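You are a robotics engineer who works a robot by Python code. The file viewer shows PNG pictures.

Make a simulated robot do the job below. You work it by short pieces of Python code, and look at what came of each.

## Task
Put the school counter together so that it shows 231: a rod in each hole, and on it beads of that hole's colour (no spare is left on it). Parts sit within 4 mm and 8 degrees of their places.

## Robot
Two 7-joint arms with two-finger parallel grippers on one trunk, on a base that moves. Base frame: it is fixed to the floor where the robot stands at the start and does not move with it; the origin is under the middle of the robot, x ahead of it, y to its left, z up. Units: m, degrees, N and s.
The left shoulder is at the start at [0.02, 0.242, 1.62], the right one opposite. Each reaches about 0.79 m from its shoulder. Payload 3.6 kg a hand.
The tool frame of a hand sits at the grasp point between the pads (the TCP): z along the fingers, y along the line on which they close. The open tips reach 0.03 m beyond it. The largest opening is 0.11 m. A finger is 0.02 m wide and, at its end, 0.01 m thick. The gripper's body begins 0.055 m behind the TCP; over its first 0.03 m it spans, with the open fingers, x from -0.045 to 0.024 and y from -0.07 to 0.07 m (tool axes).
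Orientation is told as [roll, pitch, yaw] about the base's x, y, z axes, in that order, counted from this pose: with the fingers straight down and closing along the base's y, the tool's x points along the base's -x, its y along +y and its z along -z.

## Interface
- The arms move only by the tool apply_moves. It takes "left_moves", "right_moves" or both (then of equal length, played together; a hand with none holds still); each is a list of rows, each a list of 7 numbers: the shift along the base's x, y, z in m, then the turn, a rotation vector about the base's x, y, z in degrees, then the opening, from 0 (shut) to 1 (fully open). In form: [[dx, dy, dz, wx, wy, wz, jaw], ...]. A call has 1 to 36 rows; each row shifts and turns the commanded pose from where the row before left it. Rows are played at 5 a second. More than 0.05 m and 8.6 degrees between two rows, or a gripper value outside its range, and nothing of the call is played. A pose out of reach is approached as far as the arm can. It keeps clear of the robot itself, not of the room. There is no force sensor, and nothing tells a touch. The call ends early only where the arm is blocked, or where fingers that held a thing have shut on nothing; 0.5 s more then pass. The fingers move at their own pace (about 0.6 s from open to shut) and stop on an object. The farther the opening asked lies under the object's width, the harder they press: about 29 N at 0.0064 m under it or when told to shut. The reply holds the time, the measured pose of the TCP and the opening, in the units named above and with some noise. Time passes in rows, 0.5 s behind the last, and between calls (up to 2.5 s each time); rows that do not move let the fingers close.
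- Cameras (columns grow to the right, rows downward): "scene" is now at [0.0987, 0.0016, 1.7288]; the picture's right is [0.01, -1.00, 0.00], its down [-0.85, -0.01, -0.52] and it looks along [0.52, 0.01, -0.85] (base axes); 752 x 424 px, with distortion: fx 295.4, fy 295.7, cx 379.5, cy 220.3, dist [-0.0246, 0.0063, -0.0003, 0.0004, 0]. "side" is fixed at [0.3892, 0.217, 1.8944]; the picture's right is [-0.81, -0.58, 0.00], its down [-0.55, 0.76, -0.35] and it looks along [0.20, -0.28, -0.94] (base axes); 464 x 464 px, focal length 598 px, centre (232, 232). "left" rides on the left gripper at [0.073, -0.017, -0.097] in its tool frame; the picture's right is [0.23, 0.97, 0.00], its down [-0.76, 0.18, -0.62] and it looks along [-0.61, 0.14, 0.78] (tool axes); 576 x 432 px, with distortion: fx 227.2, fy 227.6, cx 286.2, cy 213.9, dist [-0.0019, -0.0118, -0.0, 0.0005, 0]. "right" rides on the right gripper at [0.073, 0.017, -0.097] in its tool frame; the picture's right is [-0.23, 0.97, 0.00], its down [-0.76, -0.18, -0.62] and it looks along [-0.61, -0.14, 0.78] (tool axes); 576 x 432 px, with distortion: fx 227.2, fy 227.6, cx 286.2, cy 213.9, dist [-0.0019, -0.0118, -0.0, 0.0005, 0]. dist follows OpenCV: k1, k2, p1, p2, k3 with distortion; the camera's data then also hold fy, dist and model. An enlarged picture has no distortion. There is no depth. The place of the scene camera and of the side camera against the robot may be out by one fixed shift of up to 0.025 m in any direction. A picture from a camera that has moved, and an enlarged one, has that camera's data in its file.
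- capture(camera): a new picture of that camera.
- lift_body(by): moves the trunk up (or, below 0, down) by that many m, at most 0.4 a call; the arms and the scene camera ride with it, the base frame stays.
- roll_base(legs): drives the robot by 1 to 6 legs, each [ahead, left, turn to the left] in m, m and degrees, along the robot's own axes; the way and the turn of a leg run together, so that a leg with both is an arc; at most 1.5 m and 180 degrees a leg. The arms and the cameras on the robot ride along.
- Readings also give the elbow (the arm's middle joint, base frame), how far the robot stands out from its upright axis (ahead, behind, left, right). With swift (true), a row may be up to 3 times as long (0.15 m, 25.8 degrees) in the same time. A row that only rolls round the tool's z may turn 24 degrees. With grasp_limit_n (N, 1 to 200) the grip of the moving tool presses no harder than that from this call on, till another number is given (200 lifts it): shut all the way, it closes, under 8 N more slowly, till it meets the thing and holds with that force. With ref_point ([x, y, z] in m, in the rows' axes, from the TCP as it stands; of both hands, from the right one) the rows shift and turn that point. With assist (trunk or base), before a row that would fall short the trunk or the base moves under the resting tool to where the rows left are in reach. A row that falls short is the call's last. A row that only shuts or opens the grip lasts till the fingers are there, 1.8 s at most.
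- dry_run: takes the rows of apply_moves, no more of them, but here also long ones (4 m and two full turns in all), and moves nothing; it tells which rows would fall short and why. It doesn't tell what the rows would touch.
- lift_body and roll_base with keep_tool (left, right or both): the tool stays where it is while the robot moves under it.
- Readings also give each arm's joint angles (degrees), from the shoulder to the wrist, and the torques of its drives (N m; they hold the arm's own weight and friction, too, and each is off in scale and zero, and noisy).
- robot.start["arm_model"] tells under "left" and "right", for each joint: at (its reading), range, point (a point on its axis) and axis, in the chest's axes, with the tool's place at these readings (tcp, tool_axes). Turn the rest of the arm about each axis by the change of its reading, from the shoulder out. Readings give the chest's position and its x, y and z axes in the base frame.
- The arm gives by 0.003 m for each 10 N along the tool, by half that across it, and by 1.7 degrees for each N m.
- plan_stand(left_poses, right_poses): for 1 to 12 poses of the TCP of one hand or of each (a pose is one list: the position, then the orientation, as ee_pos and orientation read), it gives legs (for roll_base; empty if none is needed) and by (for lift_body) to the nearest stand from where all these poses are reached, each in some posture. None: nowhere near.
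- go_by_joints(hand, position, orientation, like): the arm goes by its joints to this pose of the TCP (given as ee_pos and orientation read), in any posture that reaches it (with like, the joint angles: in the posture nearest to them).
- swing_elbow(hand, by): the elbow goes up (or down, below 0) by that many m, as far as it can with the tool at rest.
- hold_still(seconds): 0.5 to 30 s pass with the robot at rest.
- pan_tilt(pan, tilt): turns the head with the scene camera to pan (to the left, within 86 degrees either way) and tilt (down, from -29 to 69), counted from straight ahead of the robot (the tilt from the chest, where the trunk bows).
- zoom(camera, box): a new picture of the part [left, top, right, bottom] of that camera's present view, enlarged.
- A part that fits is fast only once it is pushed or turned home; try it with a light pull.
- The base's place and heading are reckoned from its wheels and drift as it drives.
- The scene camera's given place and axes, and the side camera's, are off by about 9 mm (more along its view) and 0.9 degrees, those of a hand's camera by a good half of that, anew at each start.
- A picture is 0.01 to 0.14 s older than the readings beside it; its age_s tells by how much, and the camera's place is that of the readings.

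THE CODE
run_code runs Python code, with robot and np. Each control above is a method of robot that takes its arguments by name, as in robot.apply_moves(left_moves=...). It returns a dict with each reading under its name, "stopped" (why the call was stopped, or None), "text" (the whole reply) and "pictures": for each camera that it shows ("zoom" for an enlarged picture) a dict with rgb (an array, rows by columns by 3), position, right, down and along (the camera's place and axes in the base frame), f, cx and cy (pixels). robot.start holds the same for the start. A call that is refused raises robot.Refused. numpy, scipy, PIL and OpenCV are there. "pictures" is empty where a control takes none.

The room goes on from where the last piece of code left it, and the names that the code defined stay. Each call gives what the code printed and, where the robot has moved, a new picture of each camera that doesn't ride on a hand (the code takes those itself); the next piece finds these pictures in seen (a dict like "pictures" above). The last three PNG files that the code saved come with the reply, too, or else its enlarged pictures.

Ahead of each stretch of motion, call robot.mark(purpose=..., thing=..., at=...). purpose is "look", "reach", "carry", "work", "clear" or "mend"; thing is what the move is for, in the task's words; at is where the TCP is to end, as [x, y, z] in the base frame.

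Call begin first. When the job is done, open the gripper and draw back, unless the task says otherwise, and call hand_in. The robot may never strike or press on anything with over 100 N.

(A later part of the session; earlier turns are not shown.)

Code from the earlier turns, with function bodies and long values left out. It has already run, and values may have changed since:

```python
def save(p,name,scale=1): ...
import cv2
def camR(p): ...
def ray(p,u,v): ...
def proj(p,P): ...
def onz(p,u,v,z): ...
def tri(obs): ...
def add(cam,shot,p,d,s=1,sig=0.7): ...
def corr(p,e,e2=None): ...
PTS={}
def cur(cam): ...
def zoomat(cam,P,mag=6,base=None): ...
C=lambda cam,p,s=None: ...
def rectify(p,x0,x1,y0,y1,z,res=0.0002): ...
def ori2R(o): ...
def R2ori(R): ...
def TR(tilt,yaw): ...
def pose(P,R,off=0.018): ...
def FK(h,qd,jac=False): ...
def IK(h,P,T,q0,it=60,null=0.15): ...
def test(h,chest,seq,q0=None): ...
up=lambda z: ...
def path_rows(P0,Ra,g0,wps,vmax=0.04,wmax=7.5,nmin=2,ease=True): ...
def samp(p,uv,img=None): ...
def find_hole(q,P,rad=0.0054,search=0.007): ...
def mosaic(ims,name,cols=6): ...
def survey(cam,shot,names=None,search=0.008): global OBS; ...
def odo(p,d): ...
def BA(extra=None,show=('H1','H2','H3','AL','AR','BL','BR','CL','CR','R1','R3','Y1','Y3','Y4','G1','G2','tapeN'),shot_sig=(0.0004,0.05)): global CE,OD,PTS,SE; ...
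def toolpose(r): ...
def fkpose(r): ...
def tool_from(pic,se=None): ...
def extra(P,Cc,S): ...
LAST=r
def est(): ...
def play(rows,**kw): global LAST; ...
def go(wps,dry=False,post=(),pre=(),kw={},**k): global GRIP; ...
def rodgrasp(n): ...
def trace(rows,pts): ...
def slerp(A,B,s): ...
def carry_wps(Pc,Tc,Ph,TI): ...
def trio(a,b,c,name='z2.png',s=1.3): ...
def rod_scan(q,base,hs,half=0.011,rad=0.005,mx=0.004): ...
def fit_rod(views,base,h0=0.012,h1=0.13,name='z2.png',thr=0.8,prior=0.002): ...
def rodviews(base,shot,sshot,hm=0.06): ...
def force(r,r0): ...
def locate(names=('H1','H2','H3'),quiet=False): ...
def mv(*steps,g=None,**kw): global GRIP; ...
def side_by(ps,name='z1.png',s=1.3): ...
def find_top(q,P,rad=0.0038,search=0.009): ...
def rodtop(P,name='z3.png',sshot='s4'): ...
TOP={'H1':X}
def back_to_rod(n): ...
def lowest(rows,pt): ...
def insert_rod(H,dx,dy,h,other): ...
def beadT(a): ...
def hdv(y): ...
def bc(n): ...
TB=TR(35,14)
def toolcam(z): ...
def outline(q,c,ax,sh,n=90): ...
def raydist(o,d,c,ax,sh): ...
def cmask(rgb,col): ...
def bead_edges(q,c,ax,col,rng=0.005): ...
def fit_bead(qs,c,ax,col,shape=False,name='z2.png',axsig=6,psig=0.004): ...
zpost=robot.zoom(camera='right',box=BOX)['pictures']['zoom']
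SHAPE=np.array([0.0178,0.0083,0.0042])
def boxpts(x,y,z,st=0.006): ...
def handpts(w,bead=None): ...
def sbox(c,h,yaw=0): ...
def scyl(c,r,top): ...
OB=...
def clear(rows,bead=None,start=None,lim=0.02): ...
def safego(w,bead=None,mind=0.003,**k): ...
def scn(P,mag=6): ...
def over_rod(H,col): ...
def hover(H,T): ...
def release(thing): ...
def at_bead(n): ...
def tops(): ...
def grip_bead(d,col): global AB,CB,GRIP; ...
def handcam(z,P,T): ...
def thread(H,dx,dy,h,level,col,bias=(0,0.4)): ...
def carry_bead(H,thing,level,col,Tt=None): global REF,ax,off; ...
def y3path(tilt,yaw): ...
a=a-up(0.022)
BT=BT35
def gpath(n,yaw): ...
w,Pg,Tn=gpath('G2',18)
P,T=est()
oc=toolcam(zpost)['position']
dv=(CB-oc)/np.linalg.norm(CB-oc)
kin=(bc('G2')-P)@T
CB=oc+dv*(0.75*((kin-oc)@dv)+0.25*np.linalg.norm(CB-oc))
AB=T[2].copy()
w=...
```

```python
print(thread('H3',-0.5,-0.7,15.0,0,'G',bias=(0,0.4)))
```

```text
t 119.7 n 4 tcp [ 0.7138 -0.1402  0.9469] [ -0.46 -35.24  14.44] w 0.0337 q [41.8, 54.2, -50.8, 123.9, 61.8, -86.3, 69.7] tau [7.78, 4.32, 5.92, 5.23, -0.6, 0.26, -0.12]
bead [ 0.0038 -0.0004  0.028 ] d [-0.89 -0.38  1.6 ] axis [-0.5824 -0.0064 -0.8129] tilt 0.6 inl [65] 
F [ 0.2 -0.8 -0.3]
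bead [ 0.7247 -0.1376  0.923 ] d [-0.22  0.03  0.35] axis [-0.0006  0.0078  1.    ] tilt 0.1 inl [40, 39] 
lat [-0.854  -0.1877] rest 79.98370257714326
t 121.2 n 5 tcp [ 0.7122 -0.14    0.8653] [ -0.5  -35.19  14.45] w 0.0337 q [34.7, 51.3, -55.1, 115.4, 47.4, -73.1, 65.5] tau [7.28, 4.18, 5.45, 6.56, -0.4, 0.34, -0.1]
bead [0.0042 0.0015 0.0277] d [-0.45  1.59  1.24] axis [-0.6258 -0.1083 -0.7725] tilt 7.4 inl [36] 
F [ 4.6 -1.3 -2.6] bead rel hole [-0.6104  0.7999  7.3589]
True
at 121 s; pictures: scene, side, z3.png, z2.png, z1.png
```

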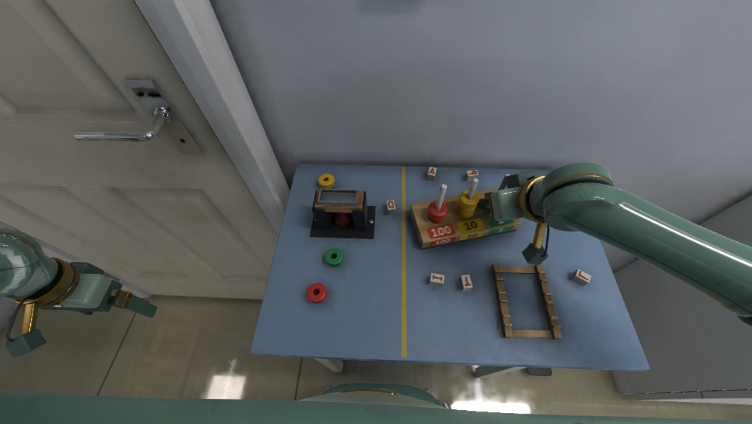

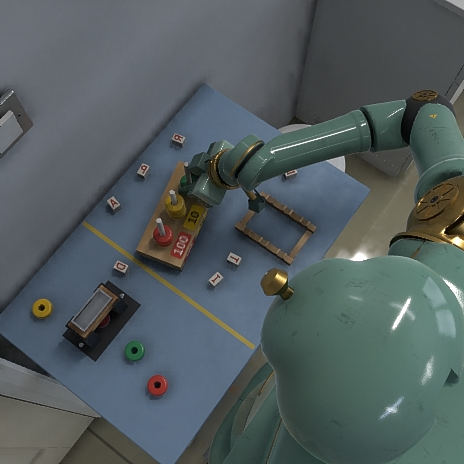

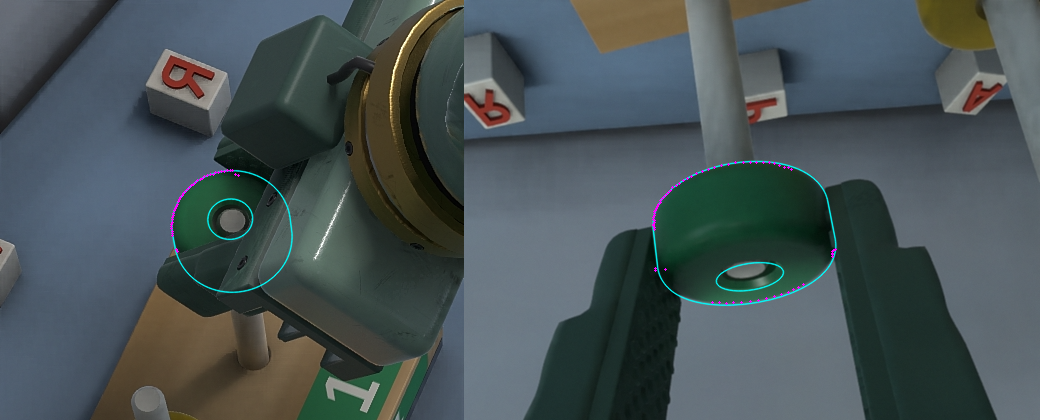

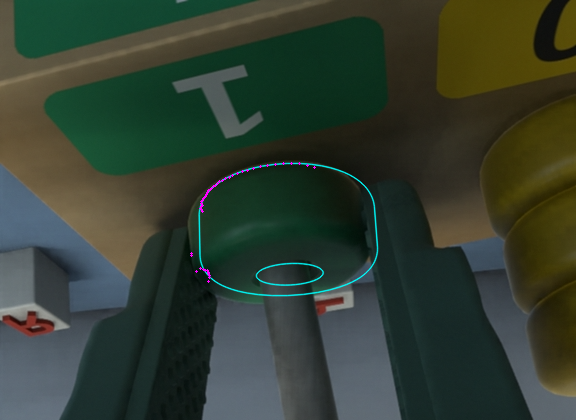

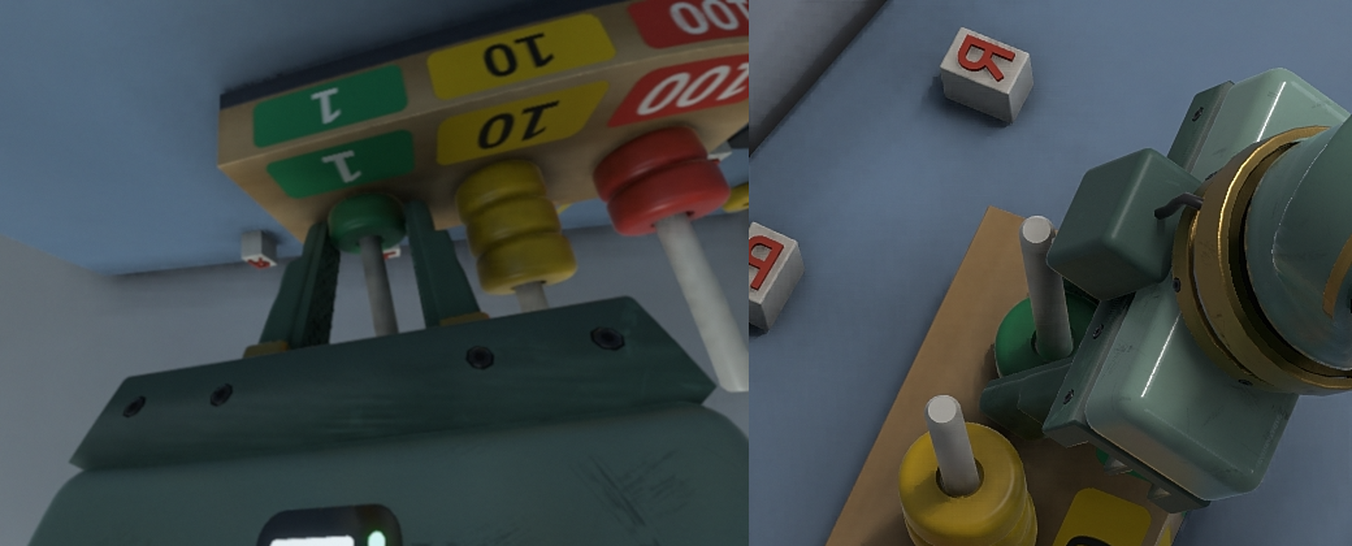

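```python
P,T=est(); Pe=np.array([0.615,-0.225,0.935])
robot.mark(purpose='clear',thing='green bead',at=Pe.tolist())
mv((0,0,0),g=0.045)
a=P-hdv(14)*0.042+up(0.025)
safego([((P+a)/2,T,0.045),(a,T,0.045),(Pe,T,0.11)],mind=0.001,vmax=0.035)
tops()
for n in TOP: d=(TOP[n]-PTS[n]); print(n,'top offset mm',np.round(d*1000,1),'lean',round(np.degrees(np.arctan(np.hypot(*d[:2])/d[2])),1))
P,T=est(); qs=[scn(PTS['H2']+up(0.035)),handcam(zoomat('right',PTS['H2']+up(0.04),1.8),P,T),C('side',zoomat('side',PTS['H2']+up(0.035),4.5),'d0')]
side_by(qs,s=1.1); ims=[]
for q in qs:
    im=q['rgb'].copy()
    for n,cnt in(('H1',2),('H2',3),('H3',1)):
        for l in range(cnt): cv2.polylines(im,[((proj(q,outline(q,PTS[n]+up(0.0165*(l+.5)),np.array([0,0,1.]),SHAPE)[0])-0.5)*16).astype('i4')],True,(0,255,255),1,cv2.LINE_AA,4)
    ims.append(im[:420])
save(np.hstack(ims),'z2.png',1.1)
s1=cur('side')['rgb']; s0=robot.start['pictures']['side']['rgb']; save(np.hstack([s0,s1,np.clip(abs(s1.astype(int)-s0)*3,0,255).astype('u1')]),'z3.png',1.3)
```

```text
t 121.7 n 1 tcp [ 0.7115 -0.1399  0.8662] [ -0.41 -34.73  14.38] w 0.0447 q [35.1, 51.2, -55.1, 115.3, 48.3, -73.7, 65.4] tau [8.18, 4.57, 5.74, 5.96, -0.43, 0.24, -0.15]
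6 every row is in reach
clear: {'finger-base': (4, 1), 'finger-rodH2': (16, 1), 'finger-rodH3': (16, 1), 'finger-stack2': (3, 1), 'body-rodH3': (14, 1)} of 6
t 123.4 n 6 tcp [ 0.6164 -0.2225  0.936 ] [ -0.6  -35.4   14.45] w 0.1098 q [23.9, 83.6, -48.7, 138.1, 47.9, -59.7, 71.6] tau [5.06, 8.15, 5.32, 4.14, -0.42, 0.28, -0.2]
  side [ 0.6949 -0.0214  0.93  ] 0.58  scene [ 0.6949 -0.0215  0.93  ] 0.64 top [ 0.6949 -0.0215  0.93  ] miss 0.1
  side [ 0.7091 -0.077   0.9301] 0.63  scene [ 0.7092 -0.0772  0.9301] 0.7 top [ 0.709  -0.077   0.9303] miss 0.17
  side [ 0.7199 -0.134   0.9302] 0.63  scene [ 0.72   -0.1347  0.9302] 0.71 top [ 0.7197 -0.1341  0.9306] miss 0.61
H1 top offset mm [-0.4  0.3 96.5] lean 0.3
H2 top offset mm [-0.4  2.9 96.4] lean 1.7
H3 top offset mm [-3.9  3.8 96.3] lean 3.2
at 123 s; pictures: scene, side, z1.png, z2.png, z3.png
```

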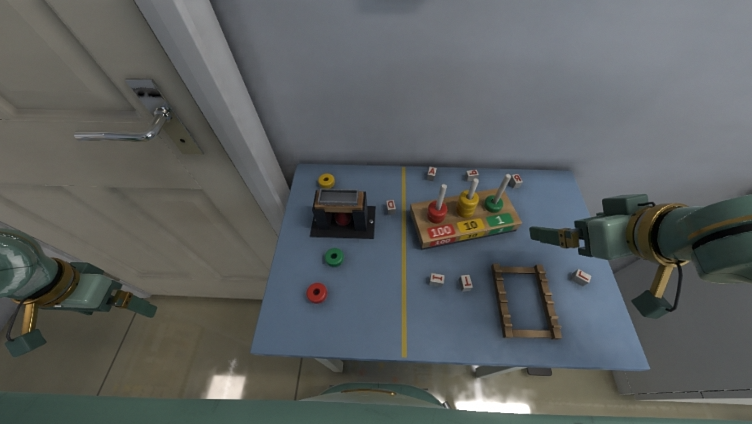

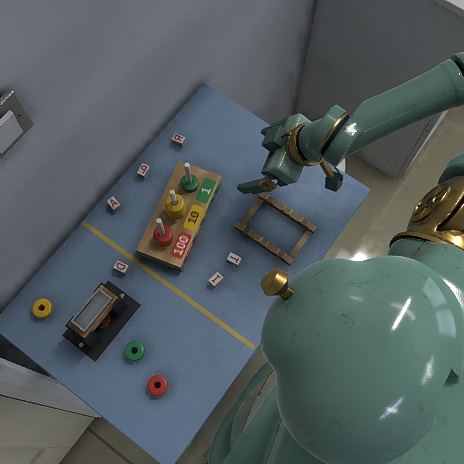

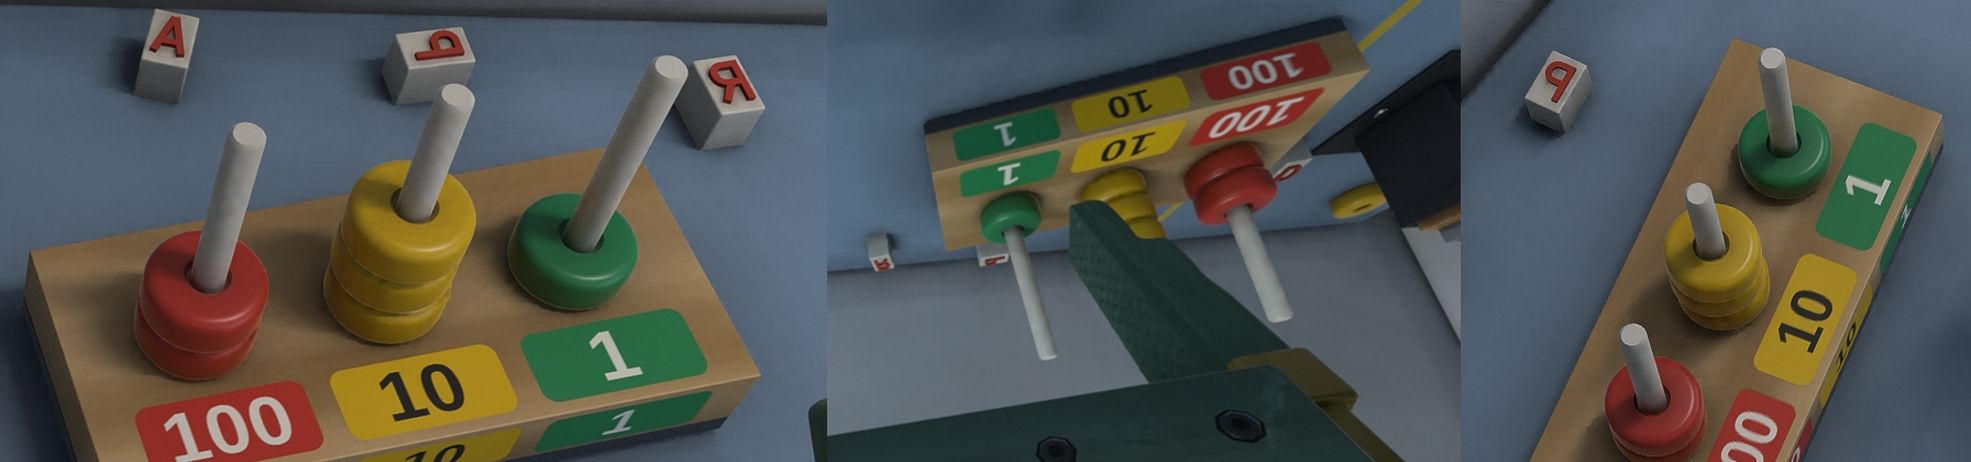

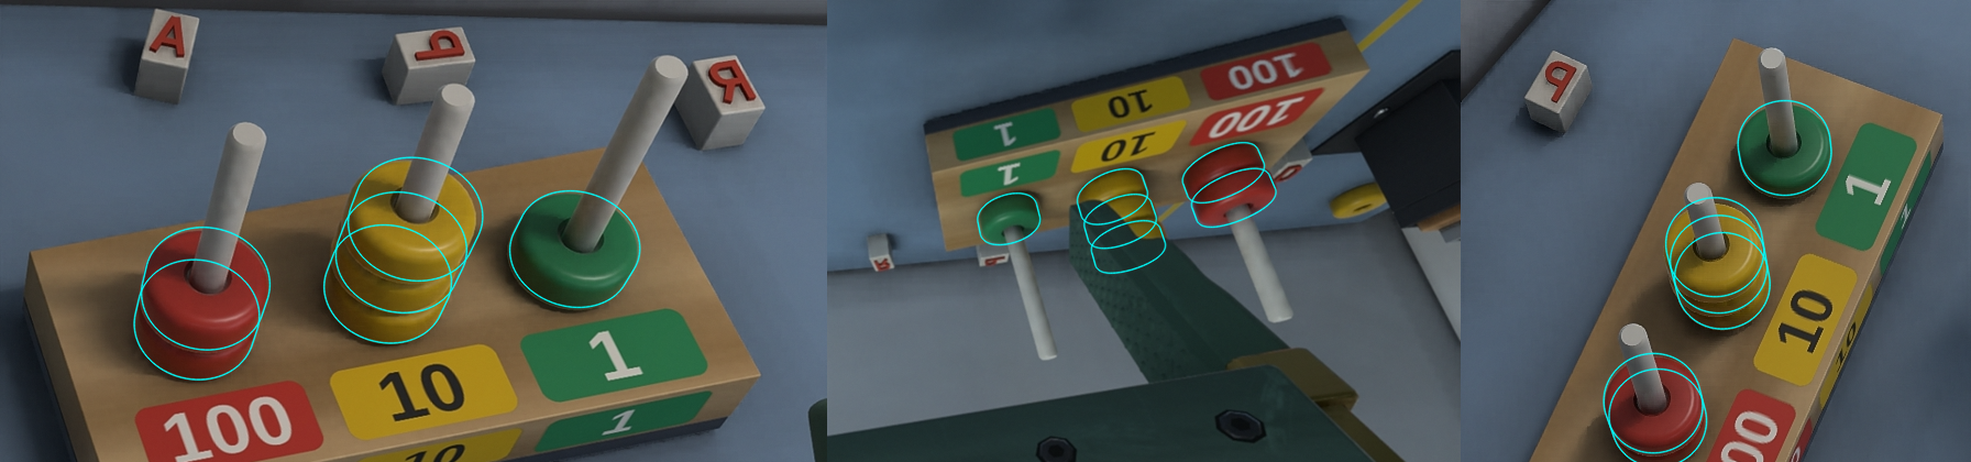

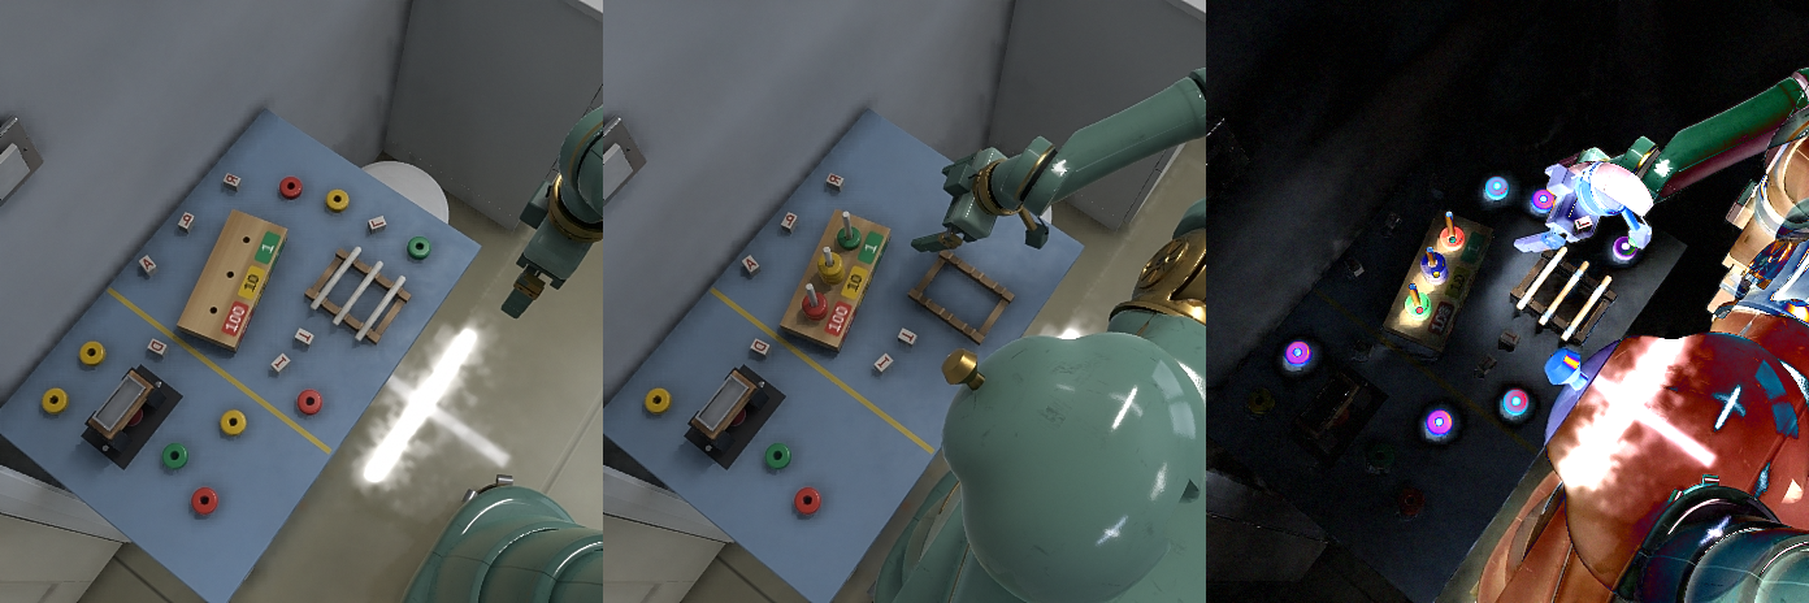

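Request:
hand_in()

```text
Handed in.
```

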